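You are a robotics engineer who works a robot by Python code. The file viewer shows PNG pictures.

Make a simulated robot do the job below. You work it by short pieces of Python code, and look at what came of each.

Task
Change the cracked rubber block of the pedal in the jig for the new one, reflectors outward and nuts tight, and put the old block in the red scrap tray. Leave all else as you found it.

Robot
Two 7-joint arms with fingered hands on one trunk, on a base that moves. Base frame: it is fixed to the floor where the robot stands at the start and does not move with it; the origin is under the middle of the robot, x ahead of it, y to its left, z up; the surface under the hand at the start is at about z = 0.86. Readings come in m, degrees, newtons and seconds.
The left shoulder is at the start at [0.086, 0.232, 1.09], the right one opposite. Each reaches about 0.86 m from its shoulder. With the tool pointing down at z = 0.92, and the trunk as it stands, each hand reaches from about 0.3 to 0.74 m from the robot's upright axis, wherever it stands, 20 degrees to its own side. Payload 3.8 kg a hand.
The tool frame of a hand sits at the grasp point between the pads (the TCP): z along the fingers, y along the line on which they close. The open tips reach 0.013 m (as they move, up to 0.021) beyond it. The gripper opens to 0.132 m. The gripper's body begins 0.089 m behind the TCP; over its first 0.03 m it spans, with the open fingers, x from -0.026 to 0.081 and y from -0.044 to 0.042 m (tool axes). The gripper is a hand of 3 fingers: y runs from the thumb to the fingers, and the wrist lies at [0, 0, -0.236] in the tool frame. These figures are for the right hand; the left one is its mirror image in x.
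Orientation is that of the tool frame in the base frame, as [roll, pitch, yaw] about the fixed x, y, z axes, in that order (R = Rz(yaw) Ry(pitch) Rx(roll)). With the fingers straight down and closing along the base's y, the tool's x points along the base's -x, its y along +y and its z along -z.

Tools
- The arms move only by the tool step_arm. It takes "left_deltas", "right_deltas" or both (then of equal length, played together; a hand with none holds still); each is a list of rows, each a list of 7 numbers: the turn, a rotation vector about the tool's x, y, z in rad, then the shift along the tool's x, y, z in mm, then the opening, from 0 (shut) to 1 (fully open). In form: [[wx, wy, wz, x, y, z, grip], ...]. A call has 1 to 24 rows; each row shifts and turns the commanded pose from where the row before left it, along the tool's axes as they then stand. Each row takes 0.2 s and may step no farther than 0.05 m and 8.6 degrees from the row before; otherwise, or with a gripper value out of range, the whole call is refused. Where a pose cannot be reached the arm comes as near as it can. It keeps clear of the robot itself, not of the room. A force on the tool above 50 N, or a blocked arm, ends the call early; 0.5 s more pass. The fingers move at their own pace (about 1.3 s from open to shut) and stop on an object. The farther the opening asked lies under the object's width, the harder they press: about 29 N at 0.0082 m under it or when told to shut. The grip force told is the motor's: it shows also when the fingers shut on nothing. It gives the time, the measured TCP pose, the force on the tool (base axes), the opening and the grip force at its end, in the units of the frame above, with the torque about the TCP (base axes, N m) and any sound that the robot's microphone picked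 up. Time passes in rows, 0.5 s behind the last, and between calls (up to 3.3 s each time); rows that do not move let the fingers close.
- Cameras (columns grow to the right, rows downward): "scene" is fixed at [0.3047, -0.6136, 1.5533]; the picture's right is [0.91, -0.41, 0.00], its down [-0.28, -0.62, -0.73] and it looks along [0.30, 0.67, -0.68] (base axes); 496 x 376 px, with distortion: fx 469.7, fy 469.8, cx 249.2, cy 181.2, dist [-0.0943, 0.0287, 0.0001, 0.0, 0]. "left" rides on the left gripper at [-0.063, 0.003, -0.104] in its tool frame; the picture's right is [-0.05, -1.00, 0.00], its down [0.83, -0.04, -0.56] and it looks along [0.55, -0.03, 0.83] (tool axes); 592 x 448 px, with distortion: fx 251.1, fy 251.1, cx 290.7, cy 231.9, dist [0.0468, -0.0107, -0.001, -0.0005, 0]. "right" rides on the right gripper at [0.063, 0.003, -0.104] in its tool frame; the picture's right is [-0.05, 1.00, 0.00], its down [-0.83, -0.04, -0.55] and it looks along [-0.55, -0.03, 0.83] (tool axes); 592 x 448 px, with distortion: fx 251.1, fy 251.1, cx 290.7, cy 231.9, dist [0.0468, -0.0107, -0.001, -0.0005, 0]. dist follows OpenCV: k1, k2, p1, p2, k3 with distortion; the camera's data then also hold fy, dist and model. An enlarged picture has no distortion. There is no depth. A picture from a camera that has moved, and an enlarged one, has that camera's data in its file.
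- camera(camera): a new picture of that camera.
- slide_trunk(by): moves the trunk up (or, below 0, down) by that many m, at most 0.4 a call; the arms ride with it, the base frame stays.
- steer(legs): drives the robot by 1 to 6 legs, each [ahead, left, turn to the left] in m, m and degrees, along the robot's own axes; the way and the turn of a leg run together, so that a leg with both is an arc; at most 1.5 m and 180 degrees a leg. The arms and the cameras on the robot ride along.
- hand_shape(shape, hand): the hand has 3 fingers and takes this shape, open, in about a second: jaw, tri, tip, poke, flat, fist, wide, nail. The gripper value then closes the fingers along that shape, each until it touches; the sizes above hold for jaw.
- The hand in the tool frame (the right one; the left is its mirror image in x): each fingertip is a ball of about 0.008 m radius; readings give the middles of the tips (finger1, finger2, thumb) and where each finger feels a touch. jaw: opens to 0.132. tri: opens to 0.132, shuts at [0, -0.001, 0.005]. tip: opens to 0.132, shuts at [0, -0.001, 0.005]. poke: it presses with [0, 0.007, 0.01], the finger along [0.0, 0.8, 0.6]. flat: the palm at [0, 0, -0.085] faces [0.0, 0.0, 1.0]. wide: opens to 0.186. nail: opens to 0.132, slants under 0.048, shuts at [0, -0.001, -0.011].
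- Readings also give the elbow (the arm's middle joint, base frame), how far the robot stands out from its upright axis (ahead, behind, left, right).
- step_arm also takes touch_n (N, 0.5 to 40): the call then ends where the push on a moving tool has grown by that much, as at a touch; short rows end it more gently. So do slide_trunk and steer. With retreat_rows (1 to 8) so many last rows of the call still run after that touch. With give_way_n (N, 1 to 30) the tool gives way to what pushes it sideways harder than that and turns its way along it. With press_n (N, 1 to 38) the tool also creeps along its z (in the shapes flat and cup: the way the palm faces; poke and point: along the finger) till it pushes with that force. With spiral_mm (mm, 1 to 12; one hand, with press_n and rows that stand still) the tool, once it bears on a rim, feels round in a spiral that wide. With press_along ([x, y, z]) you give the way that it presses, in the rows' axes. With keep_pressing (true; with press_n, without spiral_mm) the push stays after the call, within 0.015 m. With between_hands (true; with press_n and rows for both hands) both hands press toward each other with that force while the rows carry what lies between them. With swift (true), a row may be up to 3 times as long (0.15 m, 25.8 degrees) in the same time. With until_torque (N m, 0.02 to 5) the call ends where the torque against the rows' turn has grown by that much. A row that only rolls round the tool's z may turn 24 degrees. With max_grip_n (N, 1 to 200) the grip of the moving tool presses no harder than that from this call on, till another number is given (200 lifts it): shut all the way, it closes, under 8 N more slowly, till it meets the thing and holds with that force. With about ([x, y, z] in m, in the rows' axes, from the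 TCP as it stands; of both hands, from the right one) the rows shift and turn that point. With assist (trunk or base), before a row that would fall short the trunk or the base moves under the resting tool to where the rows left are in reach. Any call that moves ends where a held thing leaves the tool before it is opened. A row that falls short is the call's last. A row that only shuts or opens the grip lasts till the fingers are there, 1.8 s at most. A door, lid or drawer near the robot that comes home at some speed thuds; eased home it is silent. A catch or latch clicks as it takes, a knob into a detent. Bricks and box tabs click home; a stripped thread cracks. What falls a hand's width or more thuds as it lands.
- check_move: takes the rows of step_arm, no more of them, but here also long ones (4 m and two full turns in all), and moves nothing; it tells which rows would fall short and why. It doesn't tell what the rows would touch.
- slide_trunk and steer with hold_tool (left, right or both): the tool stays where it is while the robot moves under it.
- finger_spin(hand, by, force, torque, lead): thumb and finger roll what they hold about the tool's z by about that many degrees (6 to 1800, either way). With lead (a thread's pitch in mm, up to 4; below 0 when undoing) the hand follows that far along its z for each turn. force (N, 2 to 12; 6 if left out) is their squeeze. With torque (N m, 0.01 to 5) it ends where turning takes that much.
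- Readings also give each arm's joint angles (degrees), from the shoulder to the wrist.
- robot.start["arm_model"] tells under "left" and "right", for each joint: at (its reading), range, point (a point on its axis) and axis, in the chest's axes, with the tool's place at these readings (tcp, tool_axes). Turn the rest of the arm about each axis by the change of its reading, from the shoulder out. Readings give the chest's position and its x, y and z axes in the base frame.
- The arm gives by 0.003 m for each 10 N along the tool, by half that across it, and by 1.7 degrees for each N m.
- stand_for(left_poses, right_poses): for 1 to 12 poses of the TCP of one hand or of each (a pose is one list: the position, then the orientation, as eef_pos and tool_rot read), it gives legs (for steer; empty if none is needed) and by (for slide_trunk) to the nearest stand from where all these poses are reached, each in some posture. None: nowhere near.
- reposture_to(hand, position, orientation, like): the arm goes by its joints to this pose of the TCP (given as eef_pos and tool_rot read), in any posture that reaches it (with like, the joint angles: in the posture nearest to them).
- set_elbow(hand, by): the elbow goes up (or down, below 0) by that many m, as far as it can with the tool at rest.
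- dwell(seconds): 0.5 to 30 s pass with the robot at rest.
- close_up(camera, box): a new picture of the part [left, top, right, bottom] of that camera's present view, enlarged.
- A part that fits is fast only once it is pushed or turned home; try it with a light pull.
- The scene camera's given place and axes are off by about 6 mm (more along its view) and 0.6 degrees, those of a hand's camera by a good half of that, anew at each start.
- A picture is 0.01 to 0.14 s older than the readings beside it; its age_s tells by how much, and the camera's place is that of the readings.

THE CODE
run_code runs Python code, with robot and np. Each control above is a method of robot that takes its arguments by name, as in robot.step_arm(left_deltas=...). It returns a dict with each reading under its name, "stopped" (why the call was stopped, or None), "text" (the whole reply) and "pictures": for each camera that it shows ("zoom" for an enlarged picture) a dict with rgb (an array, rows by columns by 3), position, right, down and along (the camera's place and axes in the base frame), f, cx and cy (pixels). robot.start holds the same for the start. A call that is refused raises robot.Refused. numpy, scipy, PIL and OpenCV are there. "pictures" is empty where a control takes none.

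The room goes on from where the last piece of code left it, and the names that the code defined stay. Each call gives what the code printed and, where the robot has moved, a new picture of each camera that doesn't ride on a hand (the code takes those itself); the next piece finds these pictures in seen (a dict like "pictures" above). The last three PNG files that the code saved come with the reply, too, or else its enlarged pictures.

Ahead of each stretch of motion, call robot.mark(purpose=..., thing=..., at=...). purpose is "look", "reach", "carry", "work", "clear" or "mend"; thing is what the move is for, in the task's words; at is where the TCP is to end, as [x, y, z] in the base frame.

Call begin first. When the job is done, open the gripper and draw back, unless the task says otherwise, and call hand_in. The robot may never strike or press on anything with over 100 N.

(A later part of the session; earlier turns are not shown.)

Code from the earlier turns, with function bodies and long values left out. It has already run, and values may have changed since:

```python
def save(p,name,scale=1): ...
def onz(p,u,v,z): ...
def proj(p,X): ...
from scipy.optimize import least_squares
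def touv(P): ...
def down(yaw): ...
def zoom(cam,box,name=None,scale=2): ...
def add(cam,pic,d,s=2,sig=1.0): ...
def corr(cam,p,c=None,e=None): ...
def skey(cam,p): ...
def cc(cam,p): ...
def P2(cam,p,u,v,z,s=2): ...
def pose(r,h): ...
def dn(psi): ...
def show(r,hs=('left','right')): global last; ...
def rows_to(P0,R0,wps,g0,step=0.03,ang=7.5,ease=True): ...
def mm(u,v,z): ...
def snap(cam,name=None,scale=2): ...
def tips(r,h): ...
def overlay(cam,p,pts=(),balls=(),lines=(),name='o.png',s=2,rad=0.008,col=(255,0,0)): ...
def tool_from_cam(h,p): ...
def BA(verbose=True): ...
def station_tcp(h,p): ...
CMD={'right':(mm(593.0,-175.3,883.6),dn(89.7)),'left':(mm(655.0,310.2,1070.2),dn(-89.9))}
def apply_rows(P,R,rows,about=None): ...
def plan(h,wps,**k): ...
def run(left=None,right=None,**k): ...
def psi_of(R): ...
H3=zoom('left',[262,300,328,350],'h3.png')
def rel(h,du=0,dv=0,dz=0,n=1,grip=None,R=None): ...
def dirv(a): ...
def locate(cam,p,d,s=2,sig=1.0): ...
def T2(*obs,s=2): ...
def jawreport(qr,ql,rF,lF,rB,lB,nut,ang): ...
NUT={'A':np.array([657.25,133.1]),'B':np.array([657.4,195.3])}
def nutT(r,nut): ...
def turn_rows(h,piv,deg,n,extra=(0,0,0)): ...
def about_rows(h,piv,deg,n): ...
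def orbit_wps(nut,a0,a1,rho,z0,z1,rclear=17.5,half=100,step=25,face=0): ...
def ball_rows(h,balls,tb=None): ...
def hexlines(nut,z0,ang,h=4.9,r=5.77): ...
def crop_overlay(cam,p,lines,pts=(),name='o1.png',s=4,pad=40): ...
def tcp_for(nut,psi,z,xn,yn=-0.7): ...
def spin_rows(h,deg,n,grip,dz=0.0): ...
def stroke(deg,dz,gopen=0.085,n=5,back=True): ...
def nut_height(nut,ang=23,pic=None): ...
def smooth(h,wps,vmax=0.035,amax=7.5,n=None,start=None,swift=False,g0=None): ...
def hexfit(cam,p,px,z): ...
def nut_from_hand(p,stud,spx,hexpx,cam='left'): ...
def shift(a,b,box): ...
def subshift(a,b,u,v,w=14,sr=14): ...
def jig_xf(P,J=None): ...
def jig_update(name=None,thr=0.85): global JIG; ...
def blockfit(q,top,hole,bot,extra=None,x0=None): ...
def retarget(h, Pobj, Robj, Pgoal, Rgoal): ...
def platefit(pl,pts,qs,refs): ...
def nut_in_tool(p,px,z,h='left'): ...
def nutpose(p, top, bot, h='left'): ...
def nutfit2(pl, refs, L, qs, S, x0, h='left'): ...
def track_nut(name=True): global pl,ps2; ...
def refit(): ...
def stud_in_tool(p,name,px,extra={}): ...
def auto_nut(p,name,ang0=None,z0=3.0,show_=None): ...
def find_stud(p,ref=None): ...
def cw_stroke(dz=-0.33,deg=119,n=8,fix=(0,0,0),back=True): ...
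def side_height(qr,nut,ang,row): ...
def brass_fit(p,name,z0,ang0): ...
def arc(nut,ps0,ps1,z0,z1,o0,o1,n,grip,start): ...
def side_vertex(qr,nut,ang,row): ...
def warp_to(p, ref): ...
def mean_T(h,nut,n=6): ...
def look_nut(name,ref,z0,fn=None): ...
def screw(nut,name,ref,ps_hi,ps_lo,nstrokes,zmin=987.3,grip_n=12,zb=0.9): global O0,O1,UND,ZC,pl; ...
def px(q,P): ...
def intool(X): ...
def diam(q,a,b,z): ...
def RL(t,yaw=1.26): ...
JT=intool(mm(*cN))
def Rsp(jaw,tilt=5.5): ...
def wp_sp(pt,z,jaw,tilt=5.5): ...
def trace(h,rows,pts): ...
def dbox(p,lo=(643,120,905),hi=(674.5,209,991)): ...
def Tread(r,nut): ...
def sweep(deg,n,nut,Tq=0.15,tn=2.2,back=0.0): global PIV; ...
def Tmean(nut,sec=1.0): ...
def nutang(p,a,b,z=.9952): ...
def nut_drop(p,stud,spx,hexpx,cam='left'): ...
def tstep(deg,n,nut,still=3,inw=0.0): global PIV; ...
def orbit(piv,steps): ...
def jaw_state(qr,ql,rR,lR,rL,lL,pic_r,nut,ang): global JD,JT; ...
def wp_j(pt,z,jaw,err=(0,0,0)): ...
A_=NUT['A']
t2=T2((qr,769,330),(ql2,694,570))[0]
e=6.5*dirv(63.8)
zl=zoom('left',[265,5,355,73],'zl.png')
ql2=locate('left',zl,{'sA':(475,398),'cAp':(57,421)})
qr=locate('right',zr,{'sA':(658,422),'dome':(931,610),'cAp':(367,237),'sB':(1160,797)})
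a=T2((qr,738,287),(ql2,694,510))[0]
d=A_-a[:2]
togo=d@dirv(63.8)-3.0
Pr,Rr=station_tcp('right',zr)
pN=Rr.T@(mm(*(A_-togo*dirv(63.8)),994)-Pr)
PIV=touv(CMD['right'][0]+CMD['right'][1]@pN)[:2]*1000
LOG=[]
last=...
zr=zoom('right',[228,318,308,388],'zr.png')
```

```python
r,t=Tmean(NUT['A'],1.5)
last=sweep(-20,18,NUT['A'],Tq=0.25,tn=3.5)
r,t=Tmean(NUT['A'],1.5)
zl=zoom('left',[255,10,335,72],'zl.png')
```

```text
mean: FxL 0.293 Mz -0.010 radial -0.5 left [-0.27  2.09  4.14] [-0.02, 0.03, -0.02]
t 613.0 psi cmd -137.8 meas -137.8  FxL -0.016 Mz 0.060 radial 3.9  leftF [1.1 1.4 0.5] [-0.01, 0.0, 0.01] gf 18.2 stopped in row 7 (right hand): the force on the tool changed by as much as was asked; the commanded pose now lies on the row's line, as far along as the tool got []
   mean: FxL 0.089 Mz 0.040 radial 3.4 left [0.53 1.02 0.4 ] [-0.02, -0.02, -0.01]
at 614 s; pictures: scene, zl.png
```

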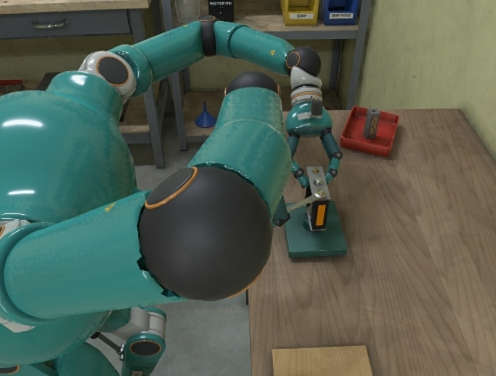

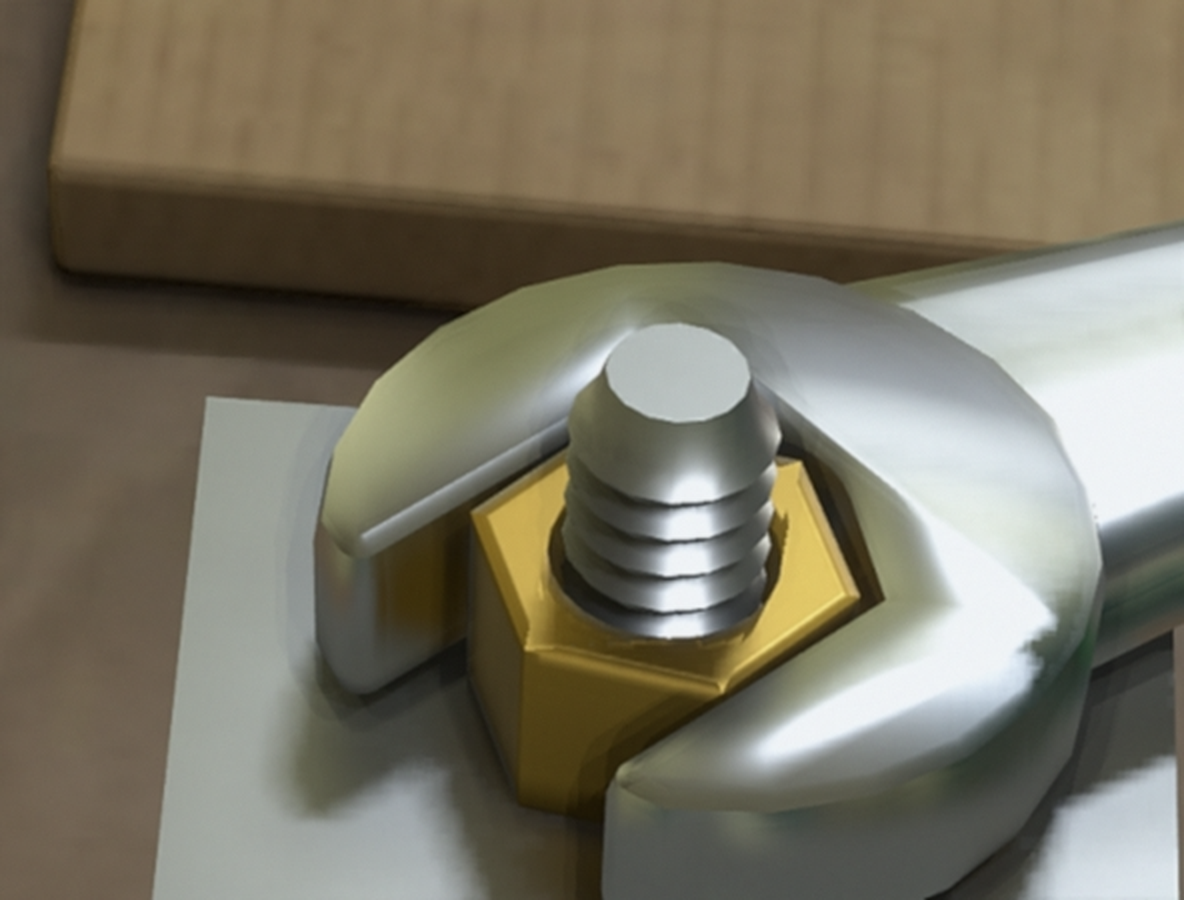

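```python
last=run(left=rel('left',0,-0.7,-2.6,2))
LOG=[]
for i,(d_,n_,w_) in enumerate([(-3,3,-0.5),(-4,4,0),(-4,4,0),(-4,4,0),(-4,4,0),(-4,4,0)]):
    last,T=tstep(d_,n_,NUT['A'],still=6,inw=w_)
    if T>0.38 or last['stopped']: break
save(LOG[-1][-1],'zl.png',2);zr=zoom('right',[228,318,308,388],'zr.png')
```

```text
t 615.1 stopped: None
left [659.  198.2 964.9] psi 91.4 tiltuv [  1.6 -46.4] F [0.4 1.  5.1] M [ 0.03 -0.03  0.05] w 0.0222 gf 18.1 q [  77   76  -43  112  -58   54 -134]
  > left_touch: [[-0.0105, 0.0121, 0.0038], [0.0124, 0.0117, 0.0051], [0.0, -0.0119, 0.0038]]
  > right_touch: [[0.0074, 0.0045, 0.0051], [-0.0091, 0.008, 0.0046], [-0.0004, -0.0054, 0.0031]]
  > left joints allow a turn about the tool's z of: [40.0, -360.0]
   cmd left [657.  197.4 957.4] meas-cmd [1.9 0.8 7.5]
psi cmd -140.8 meas -141.2  FxL 0.233 Mz 0.030 radial 1.3  leftF [-0.3  0.9  5.3] [-0.04, -0.03, 0.04] q1,q7 150.2 139.4 None []
psi cmd -144.8 meas -145.5  FxL 0.214 Mz 0.020 radial 1.5  leftF [-0.4  1.   5.4] [0.0, -0.03, 0.02] q1,q7 151.3 144.6 None []
psi cmd -148.8 meas -149.5  FxL 0.293 Mz 0.040 radial 2.0  leftF [-0.2  0.8  5.1] [-0.01, 0.02, 0.01] q1,q7 152.0 149.9 None []
psi cmd -152.8 meas -153.5  FxL 0.230 Mz 0.020 radial 3.5  leftF [0.2 1.  5.1] [-0.04, -0.02, 0.04] q1,q7 152.8 154.3 None []
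psi cmd -156.8 meas -157.2  FxL 0.264 Mz 0.070 radial 2.8  leftF [0.2 1.  4.9] [-0.08, -0.01, -0.02] q1,q7 153.6 158.6 None []
psi cmd -160.8 meas -161.2  FxL 0.308 Mz 0.080 radial 2.7  leftF [0.  0.9 4.9] [-0.03, -0.03, 0.01] q1,q7 154.3 163.2 None []
at 628 s; pictures: scene, zl.png, zr.png
```

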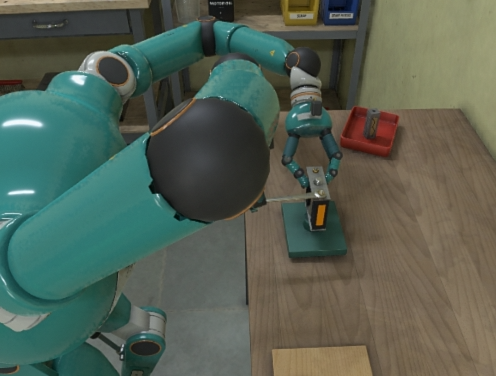

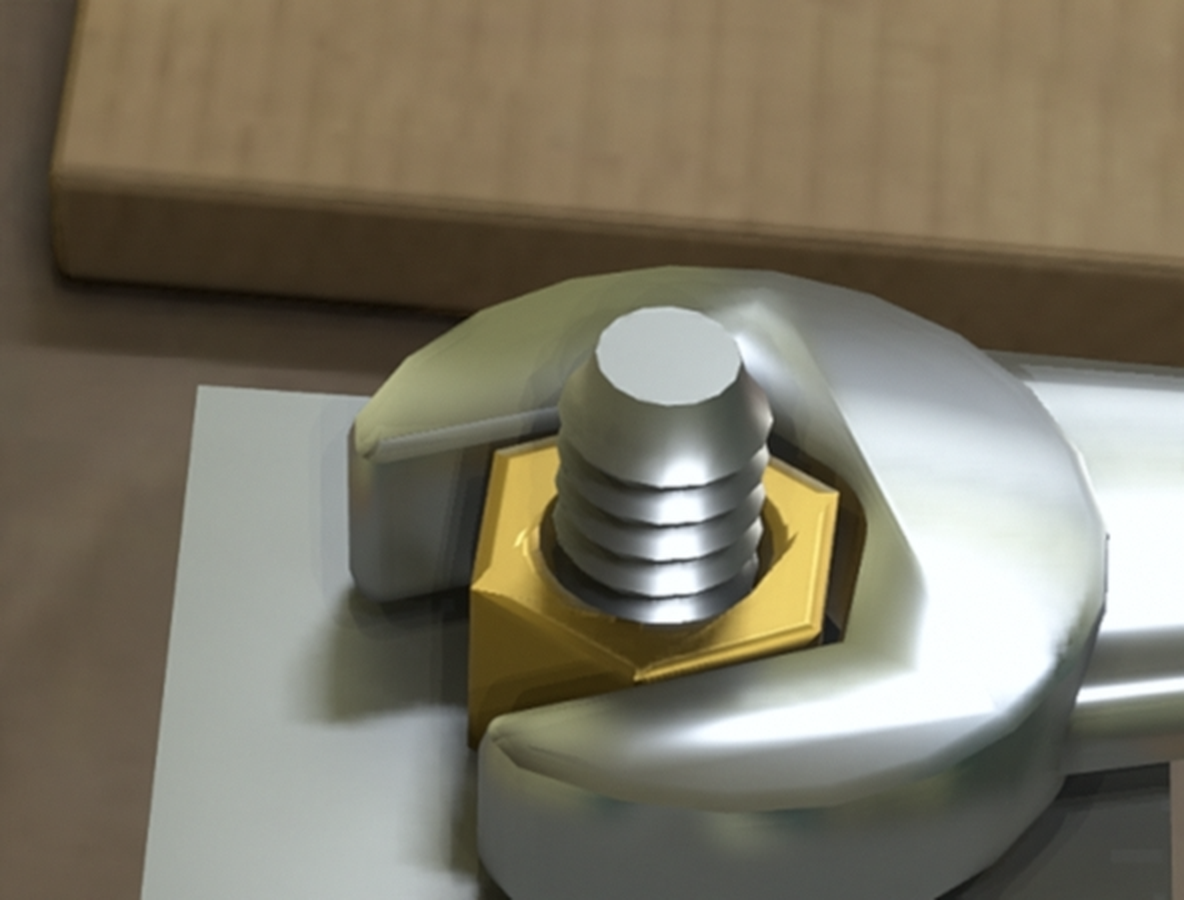

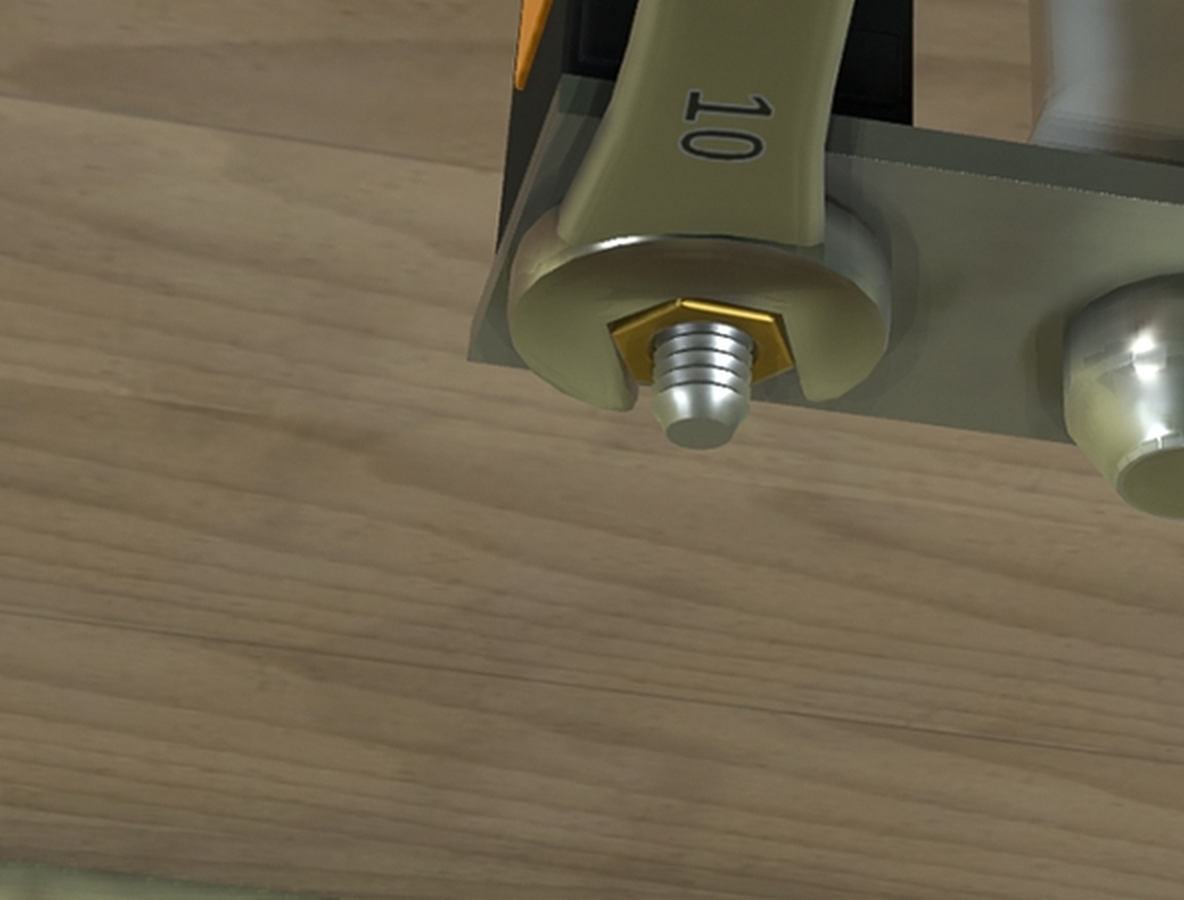

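```python
zl=LOG[-1][-1];angA=nut_drop(zl,'A',(668,356),[(494,451),(840,490),(470,590),(637,683),(821,641)])[1]%60
print([l for l in last['text'].split('\n') if not l.startswith(('left_','right_'))])
robot.mark(purpose='clear',thing='nut A',at=[float(x) for x in mm(522,113,1000)])
st=[(2,0,0),(4.2,0,0),(4.2,1.5,0),(4.2,4,0),(4.2,7,0.3),(4.2,11,0.8),(4.2,15,2.0)]
rows=orbit(PIV,st)
last=run(right=rows)
zl=zoom('left',[275,15,365,83],'zl.png');zr=zoom('right',[228,318,308,388],'zr.png')
```

```text
A stud at [660.95 134.53] corners below stud tip 5.02 angle 26.6 r 5.83 res 7.4
['t: 627.7', "right joints allow a turn about the tool's z of: [20.0, -350.0]", 'trunk travel left (down, up): [-0.394, 0.087]', 'robot x, y, heading: [0.211, 0.0377, -23.2]', 'stands out: [0.536, 0.28, 0.568, 0.354]', 'chest position: [0.242, 0.0225, 1.0948]', 'chest axes: [[0.8363, -0.3583, -0.4149], [0.3939, 0.9191, 0.0002], [0.3813, -0.1636, 0.9099]]']
t 629.4 stopped: None
right [ 524.7   99.9 1000.9] psi -157.2 tiltuv [4.8 1.2] F [-0.3  0.4 -0.3] M [0.02 0.01 0.01] w 0.0053 gf 17.9 q [155  50 -99 123 -59  68 161]
  > left_touch: [[-0.0118, 0.012, 0.0036], [0.0122, 0.0116, 0.0056], [0.0, -0.0116, 0.0025]]
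  > right_touch: [[0.0067, 0.0044, 0.0046], [-0.0091, 0.0088, 0.0043], [-0.0012, -0.0043, 0.0037]]
  > right joints allow a turn about the tool's z of: [20.0, -350.0]
   cmd right [ 525.    99.5 1002.1] meas-cmd [-0.3  0.4 -1.2]
at 629 s; pictures: scene, zl.png, zr.png
```

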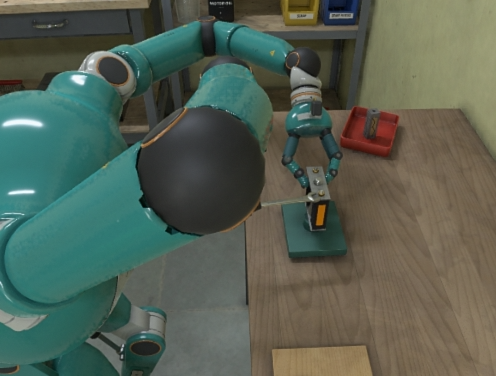

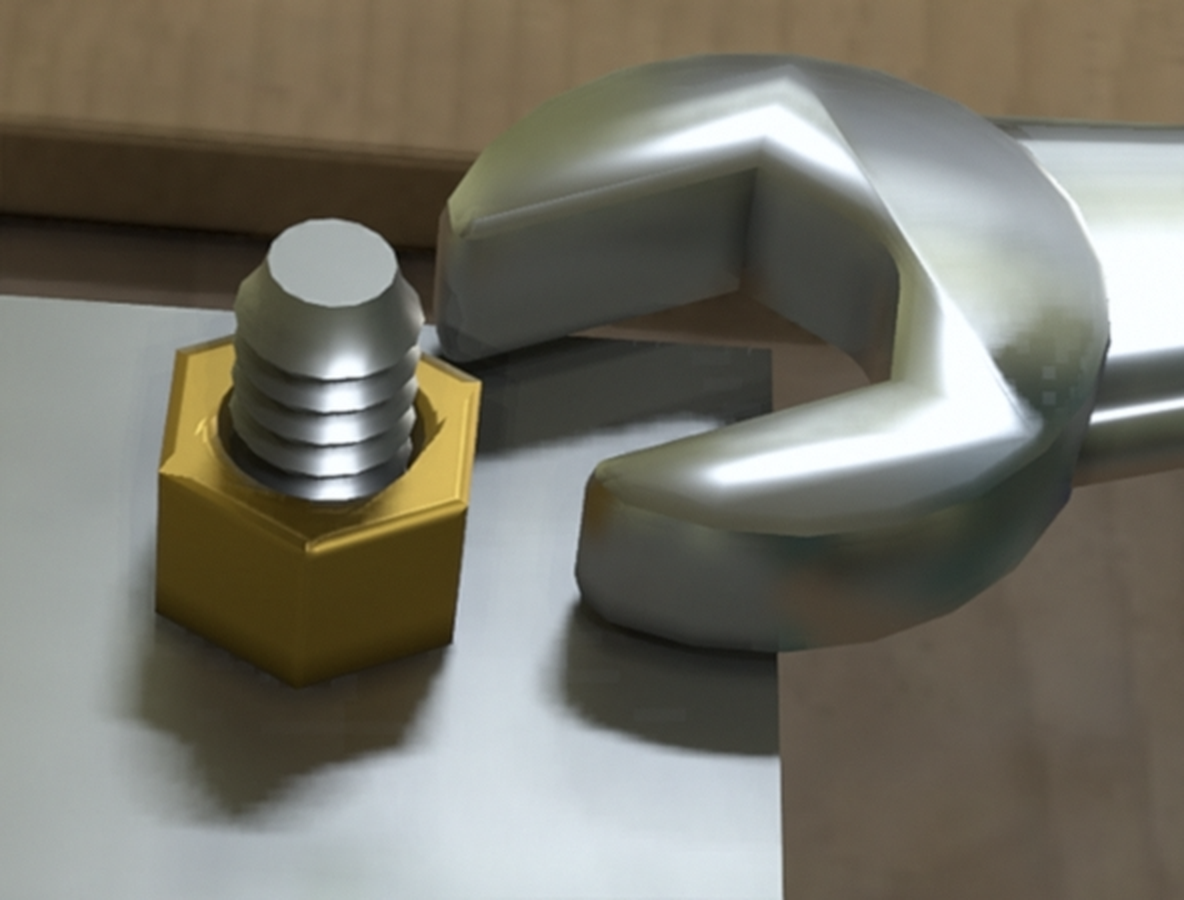

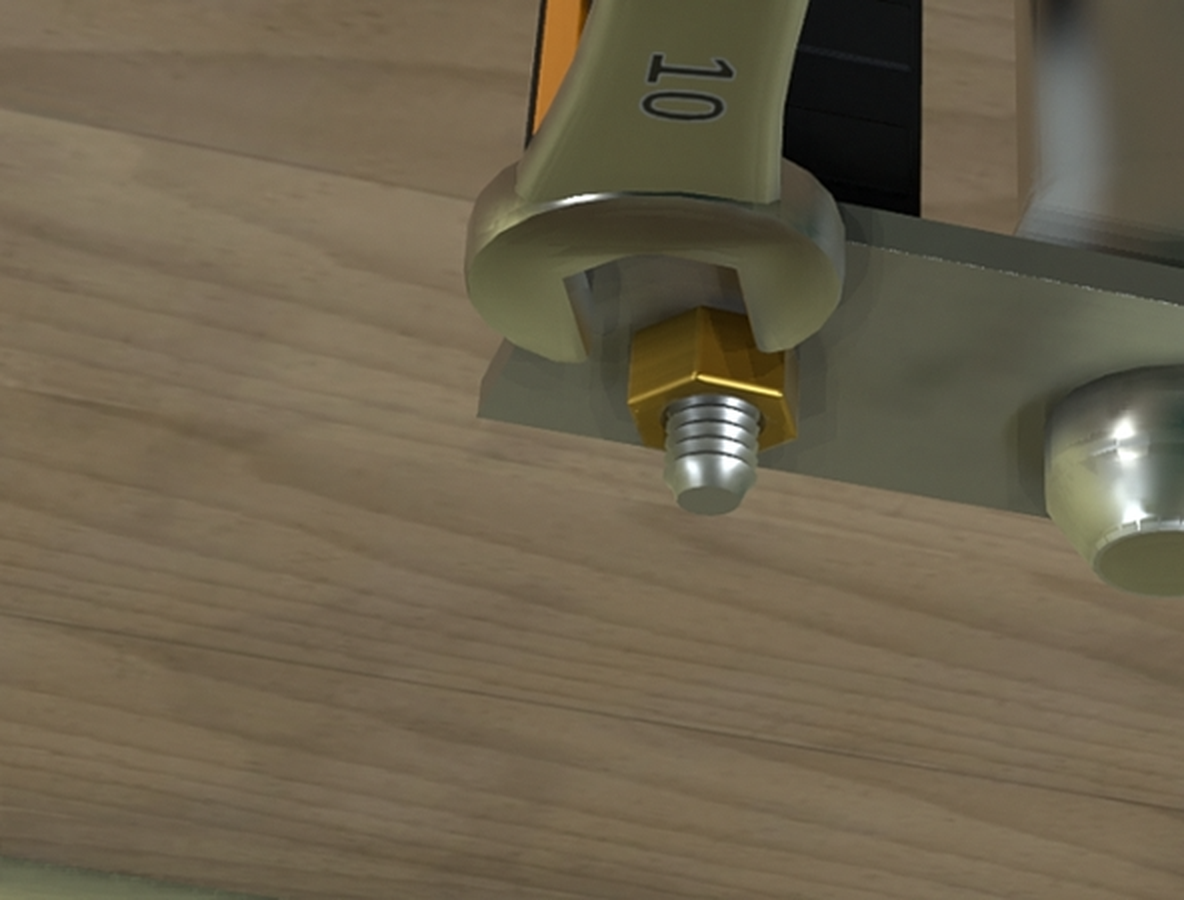

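```python
nut_drop(zl,'A',(332,262),[(177,350),(483,381),(159,473),(304,552),(470,506)])
def bottom_drop(p,spx,pxs,ang,cam='left'):
    q=cc(cam,p);S=onz(q,(spx[0]+.5)/2-.5,(spx[1]+.5)/2-.5,1.0001);c=touv(S)[:2]*1000
    def f(x):
        out=[]
        for u,v in pxs:
            pr=(proj(q,[mm(*(c+5.75*dirv(x[1]+60*k)),1000.1-x[0]) for k in range(6)])+.5)*2-.5
            e=pr-[u,v];out+=list(e[np.argmin((e**2).sum(1))])
        return out
    s=least_squares(f,[9.6,ang]);print('bottom corners below tip',s.x.round(2),np.abs(s.fun).max().round(1))
bottom_drop(zl,(332,262),[(156,611),(297,688),(453,644)],26)
zt=zoom('left',[265,5,355,73]);bottom_drop(zt,(475,396),[(283,693),(370,803),(547,807),(623,704)],3.8)
nut_drop(zt,'A at -116',(475,396),[(285,556),(641,565),(381,668),(556,674)])
zt=zoom('left',[255,0,335,62]);bottom_drop(zt,(665,500),[(451,823),(832,848)],0)
bottom_drop(H3,(417,442),[(369,259),(461,256),(328,311),(512,306)],6)
ql2=locate('left',zl,{'sA':(332,262)})
qr=locate('right',zr,{'sA':(708,500),'cAp':(478,417)})
c,Pr,Rr=jaw_state(qr,ql2,(564,277),(757,166),(737,268),(891,382),zr,NUT['A'],24)
```

```text
A stud at [660.92 134.49] corners below stud tip 5.02 angle 27.7 r 5.78 res 1.7
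bottom corners below tip [ 9.63 27.74] 1.3
bottom corners below tip [9.56 4.17] 2.4
A at -116 stud at [660.58 134.77] corners below stud tip 5.03 angle 4.4 r 5.73 res 3.0
bottom corners below tip [9.4  0.96] 3.9
bottom corners below tip [9.59 5.62] 0.7
  locate left 0.2 [-1.57  0.25  0.6 ]
  locate right 1.17 [-0.29  1.66 -1.  ]
roots [645.17 119.2  995.41] [0.05, 0.05] [640.69 128.8  995.14] [0.16, 0.16] jaw dir 23.5 JT [-121.7  -24.2   16.3] JD 180.8
to go along 15.73 left 1.72 top z 995.28 true-cmd [-1.8  0.8 -1.4]
at 629 s; pictures: 841_zoom.png, 842_zoom.png
```

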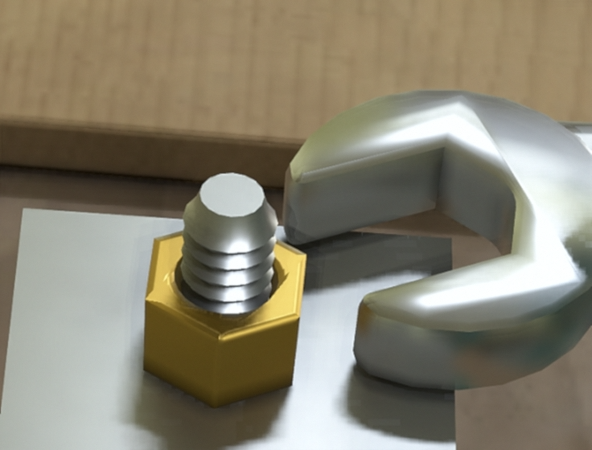

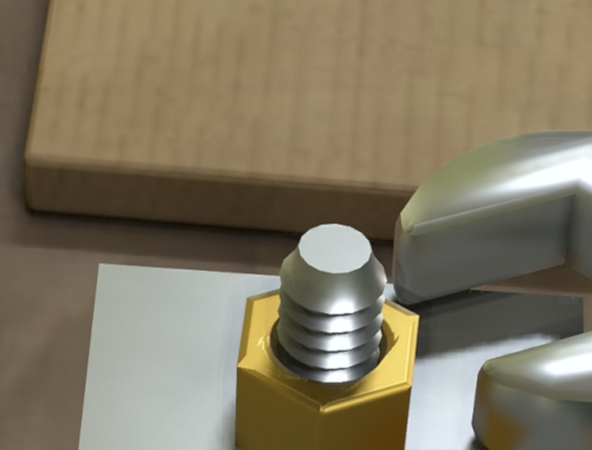

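```python
B_=NUT['B'];er=(-1.5,0.5,-0.5)
W=[wp_j((640,135),1003,28,er),wp_j((637,162),1005,37,er),wp_j((643,180),1001,44,er),wp_j(B_-15.5*dirv(45.4),996.5,45.4,er)]
robot.mark(purpose='work',thing='nut B (tighten)',at=[float(x) for x in mm(*W[-1][:3])])
rows=smooth('right',W,vmax=0.009,amax=4)
t=trace('right',rows,[JT+[2,0,0]])[:,0];print(len(rows),np.c_[t,np.linalg.norm(t[:,:2]-[658.7,164.2],axis=1)].round(1))
print(robot.check_move(right_deltas=rows)['text'])
last=run(right=rows)
zl=zoom('left',[262,115,382,206],'zl.png');zr=zoom('right',[228,318,308,388],'zr.png')
```

```text
9 [[ 643.7  126.9  997.7   40.2]
 [ 640.   132.7 1003.1   36.6]
 [ 638.4  141.3 1004.4   30.6]
 [ 637.5  151.6 1005.1   24.7]
 [ 636.9  161.3 1005.3   22. ]
 [ 638.9  170.5 1004.    20.8]
 [ 642.8  177.8 1001.5   20.9]
 [ 646.1  181.5  998.2   21.4]
 [ 647.3  182.4  996.8   21.5]]
every row is in reach
right fingertips at the last pose, as now bent (base frame): [[0.534, -0.102, 0.997], [0.555, -0.088, 0.998], [0.551, -0.113, 0.999]]
t 631.5 stopped: None
right [ 545.8  115.2 1003. ] psi -136.0 tiltuv [4.2 2.7] F [-0.3 -0.3  0. ] M [-0.01  0.01  0.  ] w 0.0053 gf 18.0 q [150  49 -96 117 -61  70 138]
  > left_touch: [[-0.011, 0.0125, 0.0041], [0.0122, 0.0126, 0.0038], [0.0006, -0.0119, 0.003]]
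  > right_touch: [[0.0071, 0.0055, 0.0052], [-0.0091, 0.0078, 0.005], [-0.0002, -0.0037, 0.0038]]
  > right joints allow a turn about the tool's z of: [50.0, -320.0]
   cmd right [ 544.5  115.  1003.7] meas-cmd [ 1.4  0.1 -0.7]
at 632 s; pictures: scene, zl.png, zr.png
```

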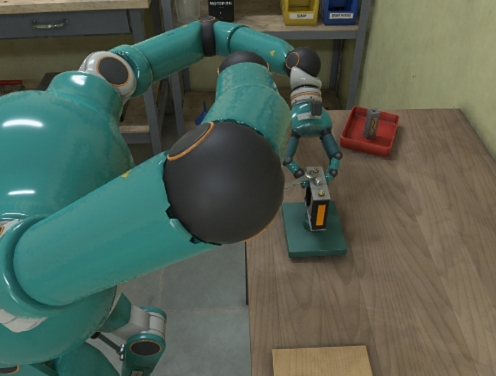

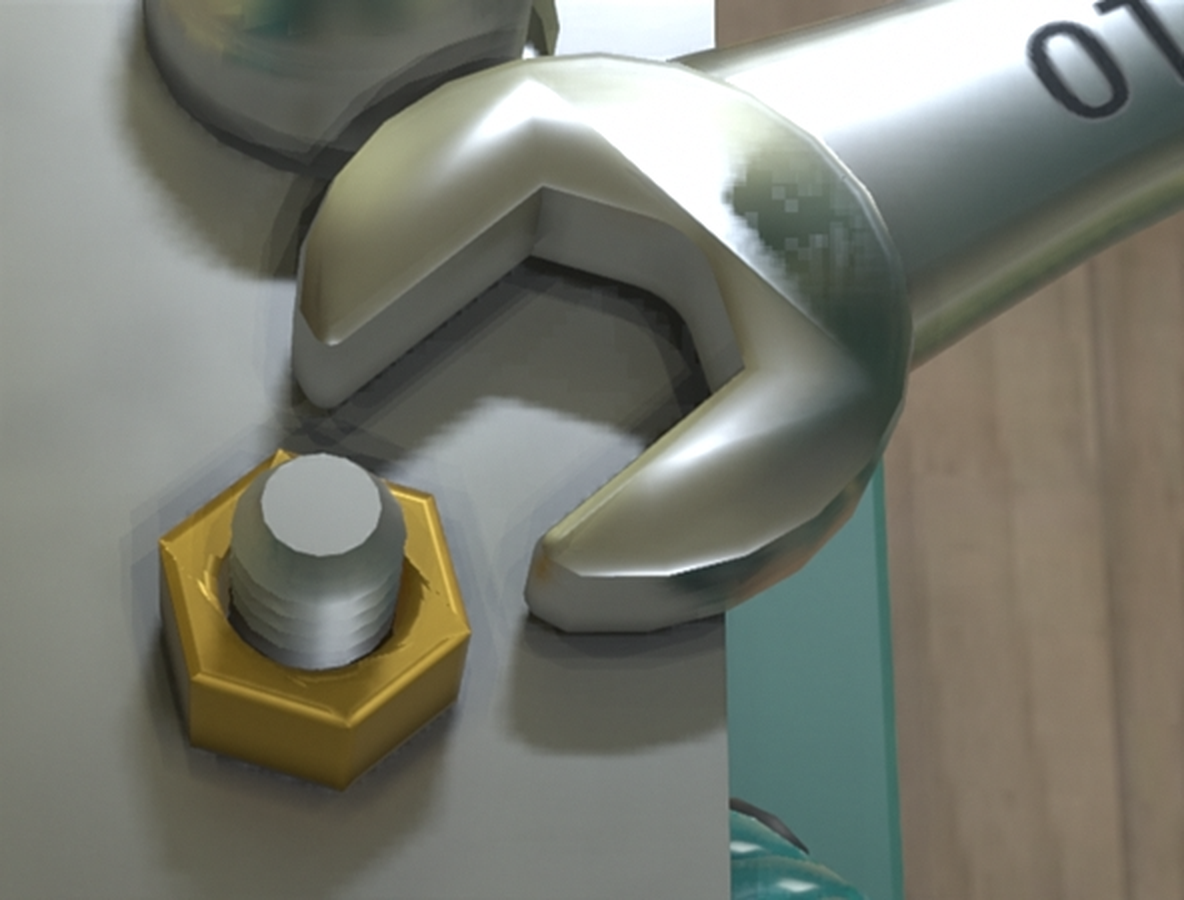

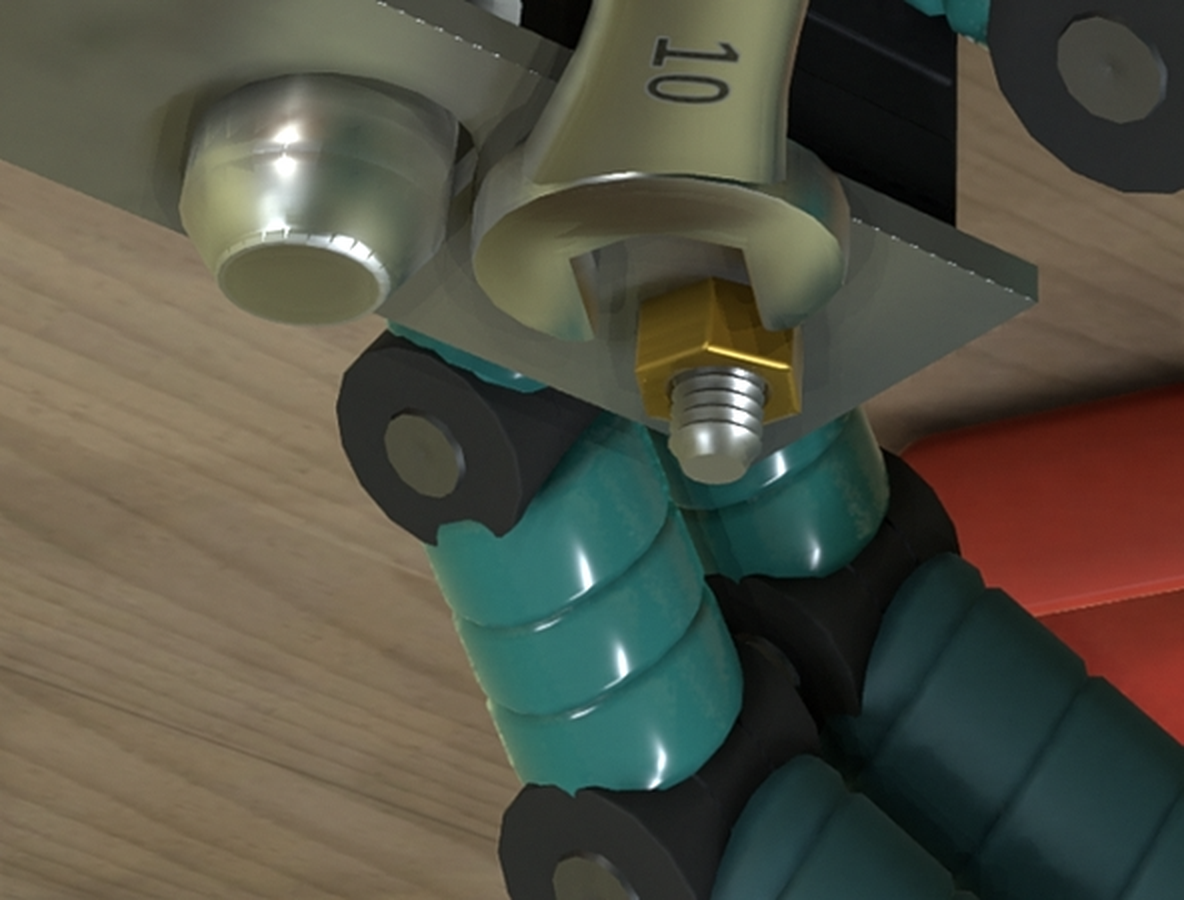

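```python
zl3=zoom('left',[215,15,375,255],'zl3.png')
ql2=locate('left',zl,{'sB':(321,504)})
qr=locate('right',zr,{'sB':(714,468),'dome':(303,285),'cBn':(1038,301)})
c,Pr,Rr=jaw_state(qr,ql2,(569,257),(541,187),(743,249),(745,368),zr,NUT['B'],45.4)
for t in (T2((qr,588,338),(ql2,333,346))[0],T2((qr,773,328),(ql2,545,540))[0]):
    d=t[:2]-B_;print('tip',(d@dirv(45.4)).round(2),(d@dirv(135.4)).round(2),t[2].round(2))
nut_drop(zl,'B',(321,504),[(160,544),(279,449),(433,495),(471,632),(345,729),(192,678)])
```

```text
locate left 0.24 [-1.84  0.02  0.5 ]
  locate right 1.41 [-0.65  0.39  0.31]
roots [650.63 177.6  995.62] [0.0, 0.0] [642.93 185.   995.46] [0.03, 0.03] jaw dir 44.6 JT [-121.8  -24.    17.6] JD 180.8
to go along 14.97 left 1.82 top z 995.54 true-cmd [-1.   0.9 -1.1]
tip -7.37 -7.34 995.12
tip -7.53 4.07 994.98
B stud at [658.21 195.39] corners below stud tip 4.97 angle 45.4 r 5.77 res 4.4
at 632 s; pictures: zl3.png
```

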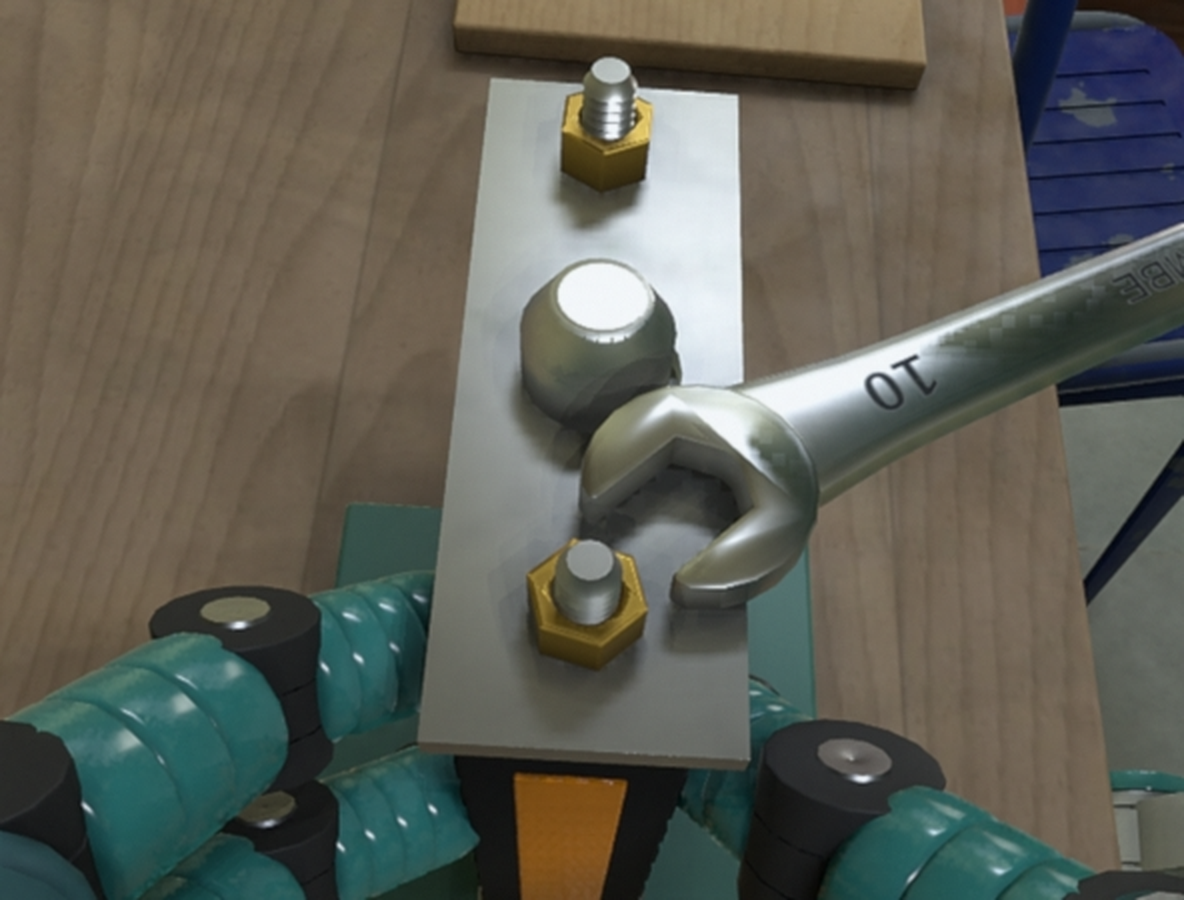

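```python
q3=cc('left',zl3)
print('finger knuckle cap',T2((qr,423,452),(q3,235,611)),'thumb knuckle cap',T2((qr,1112,68),(q3,855,759)))
d=3.6*dirv(45.4)+1.7*dirv(135.4)
last=run(right=rel('right',*d,-2.0,3))
zl=zoom('left',[262,115,382,206],'zl.png');zr=zoom('right',[228,318,308,388],'zr.png')
```

```text
finger knuckle cap (array([692.5178, 195.1406, 986.8892]), [0.14, 0.14]) thumb knuckle cap (array([629.8622, 203.9162, 981.4568]), [0.01, 0.01])
t 632.4 stopped: None
right [ 546.4  119.  1000.8] psi -136.0 tiltuv [4.2 2.7] F [-0.1 -0.2 -0.3] M [-0.01  0.07  0.01] w 0.0048 gf 18.4 q [150  48 -96 117 -61  70 138]
  > left_touch: [[-0.0106, 0.0115, 0.0035], [0.0121, 0.0125, 0.0038], [-0.0007, -0.0117, 0.0028]]
  > right_touch: [[0.0076, 0.0042, 0.005], [-0.0093, 0.0076, 0.0053], [-0.0011, -0.0042, 0.0049]]
  > right joints allow a turn about the tool's z of: [50.0, -320.0]
   cmd right [ 545.8  118.8 1001.7] meas-cmd [ 0.6  0.2 -0.9]
at 632 s; pictures: scene, zl.png, zr.png
```

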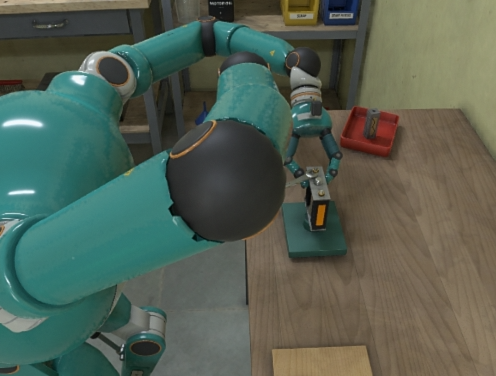

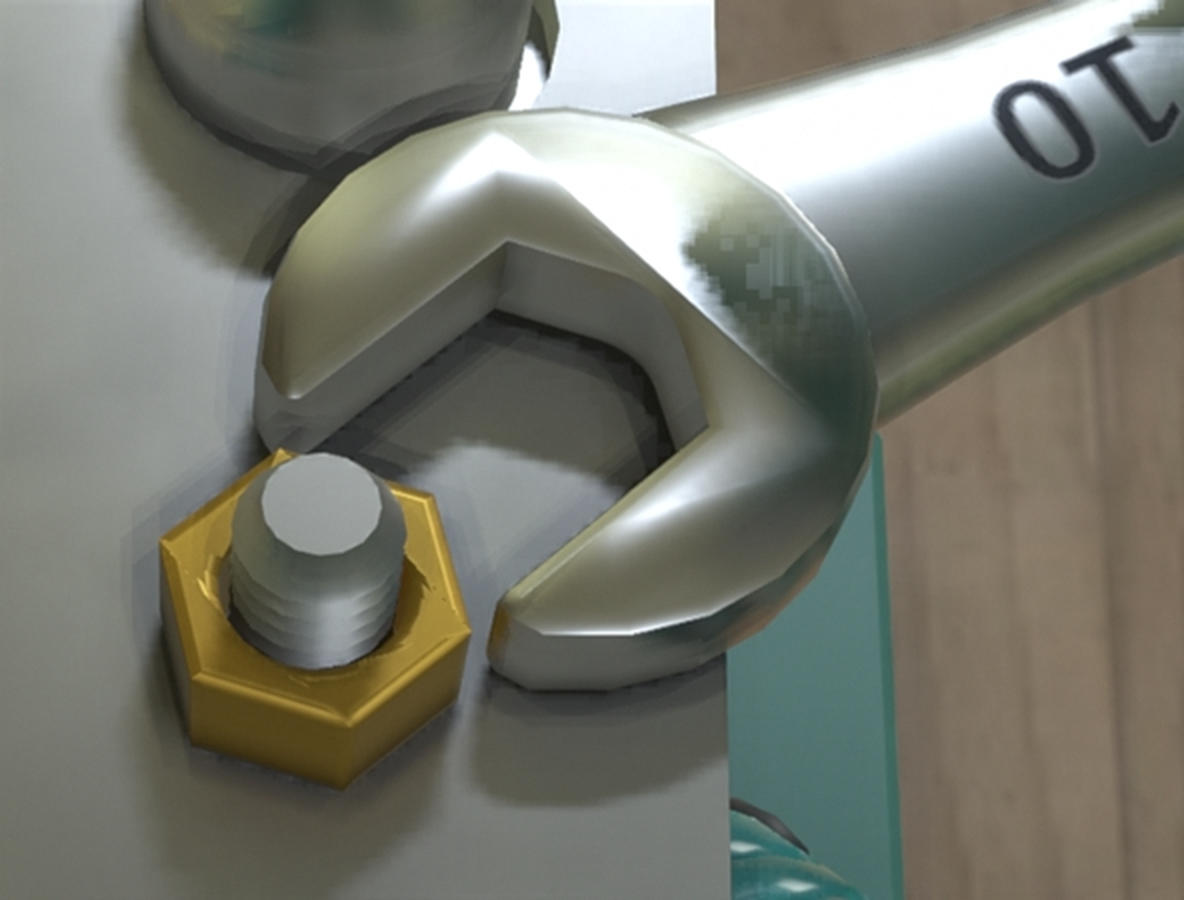

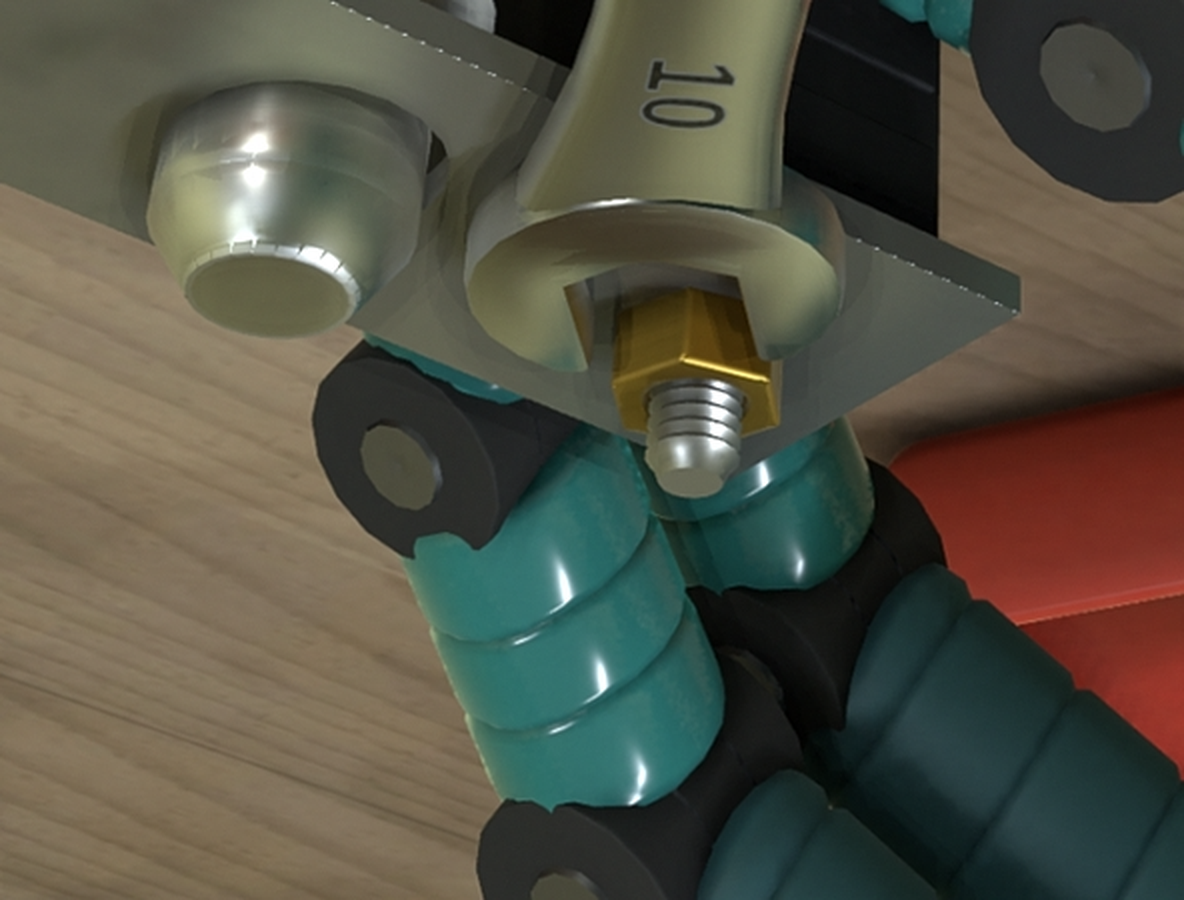

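```python
ql2=locate('left',zl,{'sB':(321,504)})
qr=locate('right',zr,{'sB':(692,481),'dome':(272,295),'cBn':(1019,313)})
c,Pr,Rr=jaw_state(qr,ql2,(564,287),(507,242),(738,277),(709,427),zr,NUT['B'],45.4)
for t in (T2((qr,583,369),(ql2,297,399))[0],T2((qr,768,358),(ql2,503,601))[0]):
    d=t[:2]-B_;print('tip',(d@dirv(45.4)).round(2),(d@dirv(135.4)).round(2),t[2].round(2))
print(last['right_fingertips'])
zg=zoom('right',[250,175,350,255],'zg.png')
```

```text
locate left 0.24 [-1.84 -0.01  0.52]
  locate right 2.22 [-0.99  0.06  0.93]
roots [651.83 180.11 995.45] [0.0, 0.0] [644.21 187.45 995.13] [0.04, 0.04] jaw dir 44.6 JT [-121.7  -24.2   15.6] JD 180.8
to go along 12.33 left 0.97 top z 995.29 true-cmd [-1.  -0.1 -1.7]
tip -4.8 -6.46 995.1
tip -4.75 4.82 994.76
[[0.0124, 0.0073, 0.0047], [-0.0122, 0.0128, 0.005], [0.0002, -0.0106, 0.0033]]
at 632 s; pictures: zg.png
```

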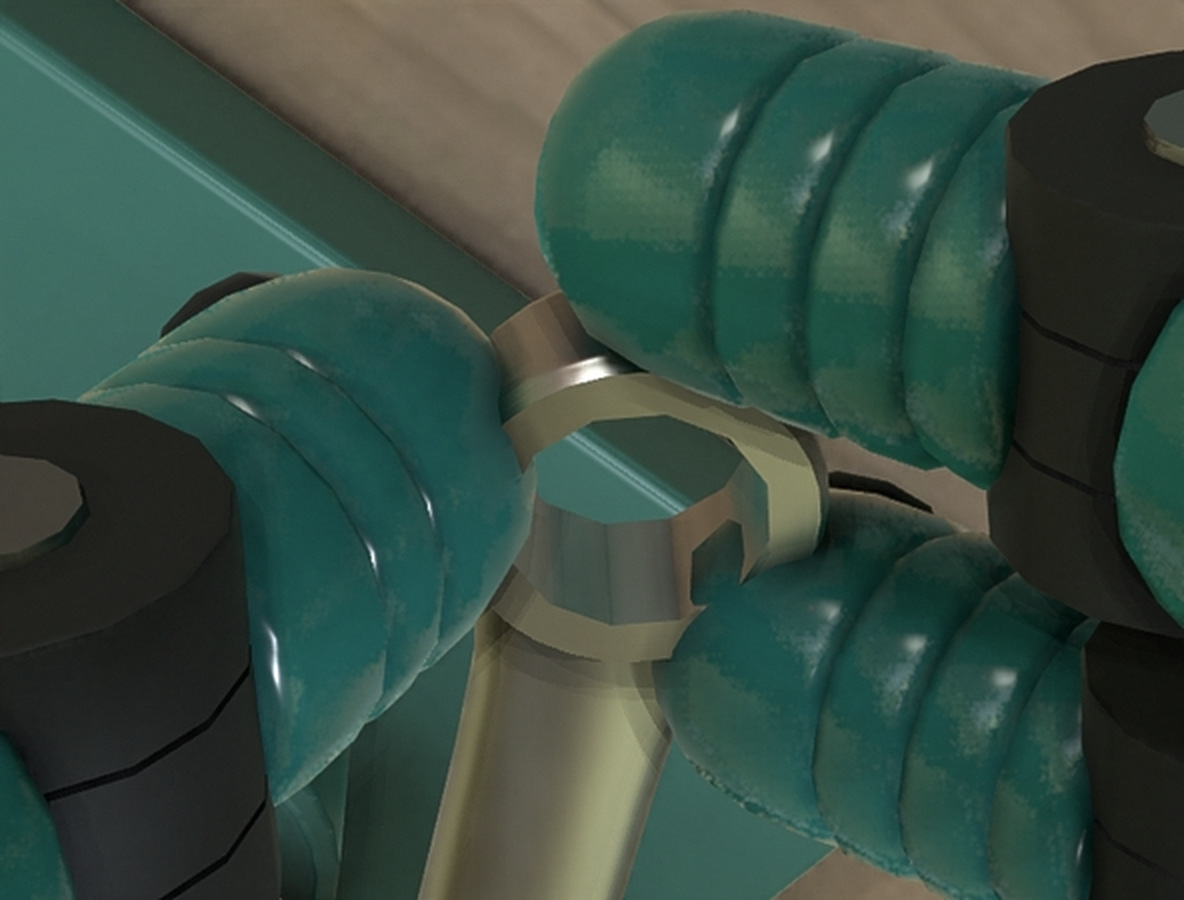

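```python
d=1.0*dirv(45.4)+1.0*dirv(135.4);e=7.5*dirv(45.4)
last=run(right=rel('right',*d,-0.3,1)+rel('right',*e,-0.5,6))
zl=zoom('left',[262,115,382,206],'zl.png');zr=zoom('right',[228,318,308,388],'zr.png')
```

```text
t 634.2 stopped: None
right [552.  125.8 999.9] psi -136.1 tiltuv [4.1 2.7] F [ 0.3 -0.6  0.2] M [-0.04  0.01 -0.02] w 0.0052 gf 18.1 q [150  47 -96 115 -61  70 137]
  > left_touch: [[-0.0115, 0.0126, 0.0033], [0.0128, 0.0126, 0.0039], [-0.0002, -0.0127, 0.0033]]
  > right_touch: [[0.0065, 0.0052, 0.0049], [-0.0096, 0.008, 0.0051], [-0.001, -0.0031, 0.0039]]
  > right joints allow a turn about the tool's z of: [50.0, -320.0]
   cmd right [ 551.   125.5 1000.9] meas-cmd [ 1.   0.2 -1. ]
at 634 s; pictures: scene, zl.png, zr.png
```

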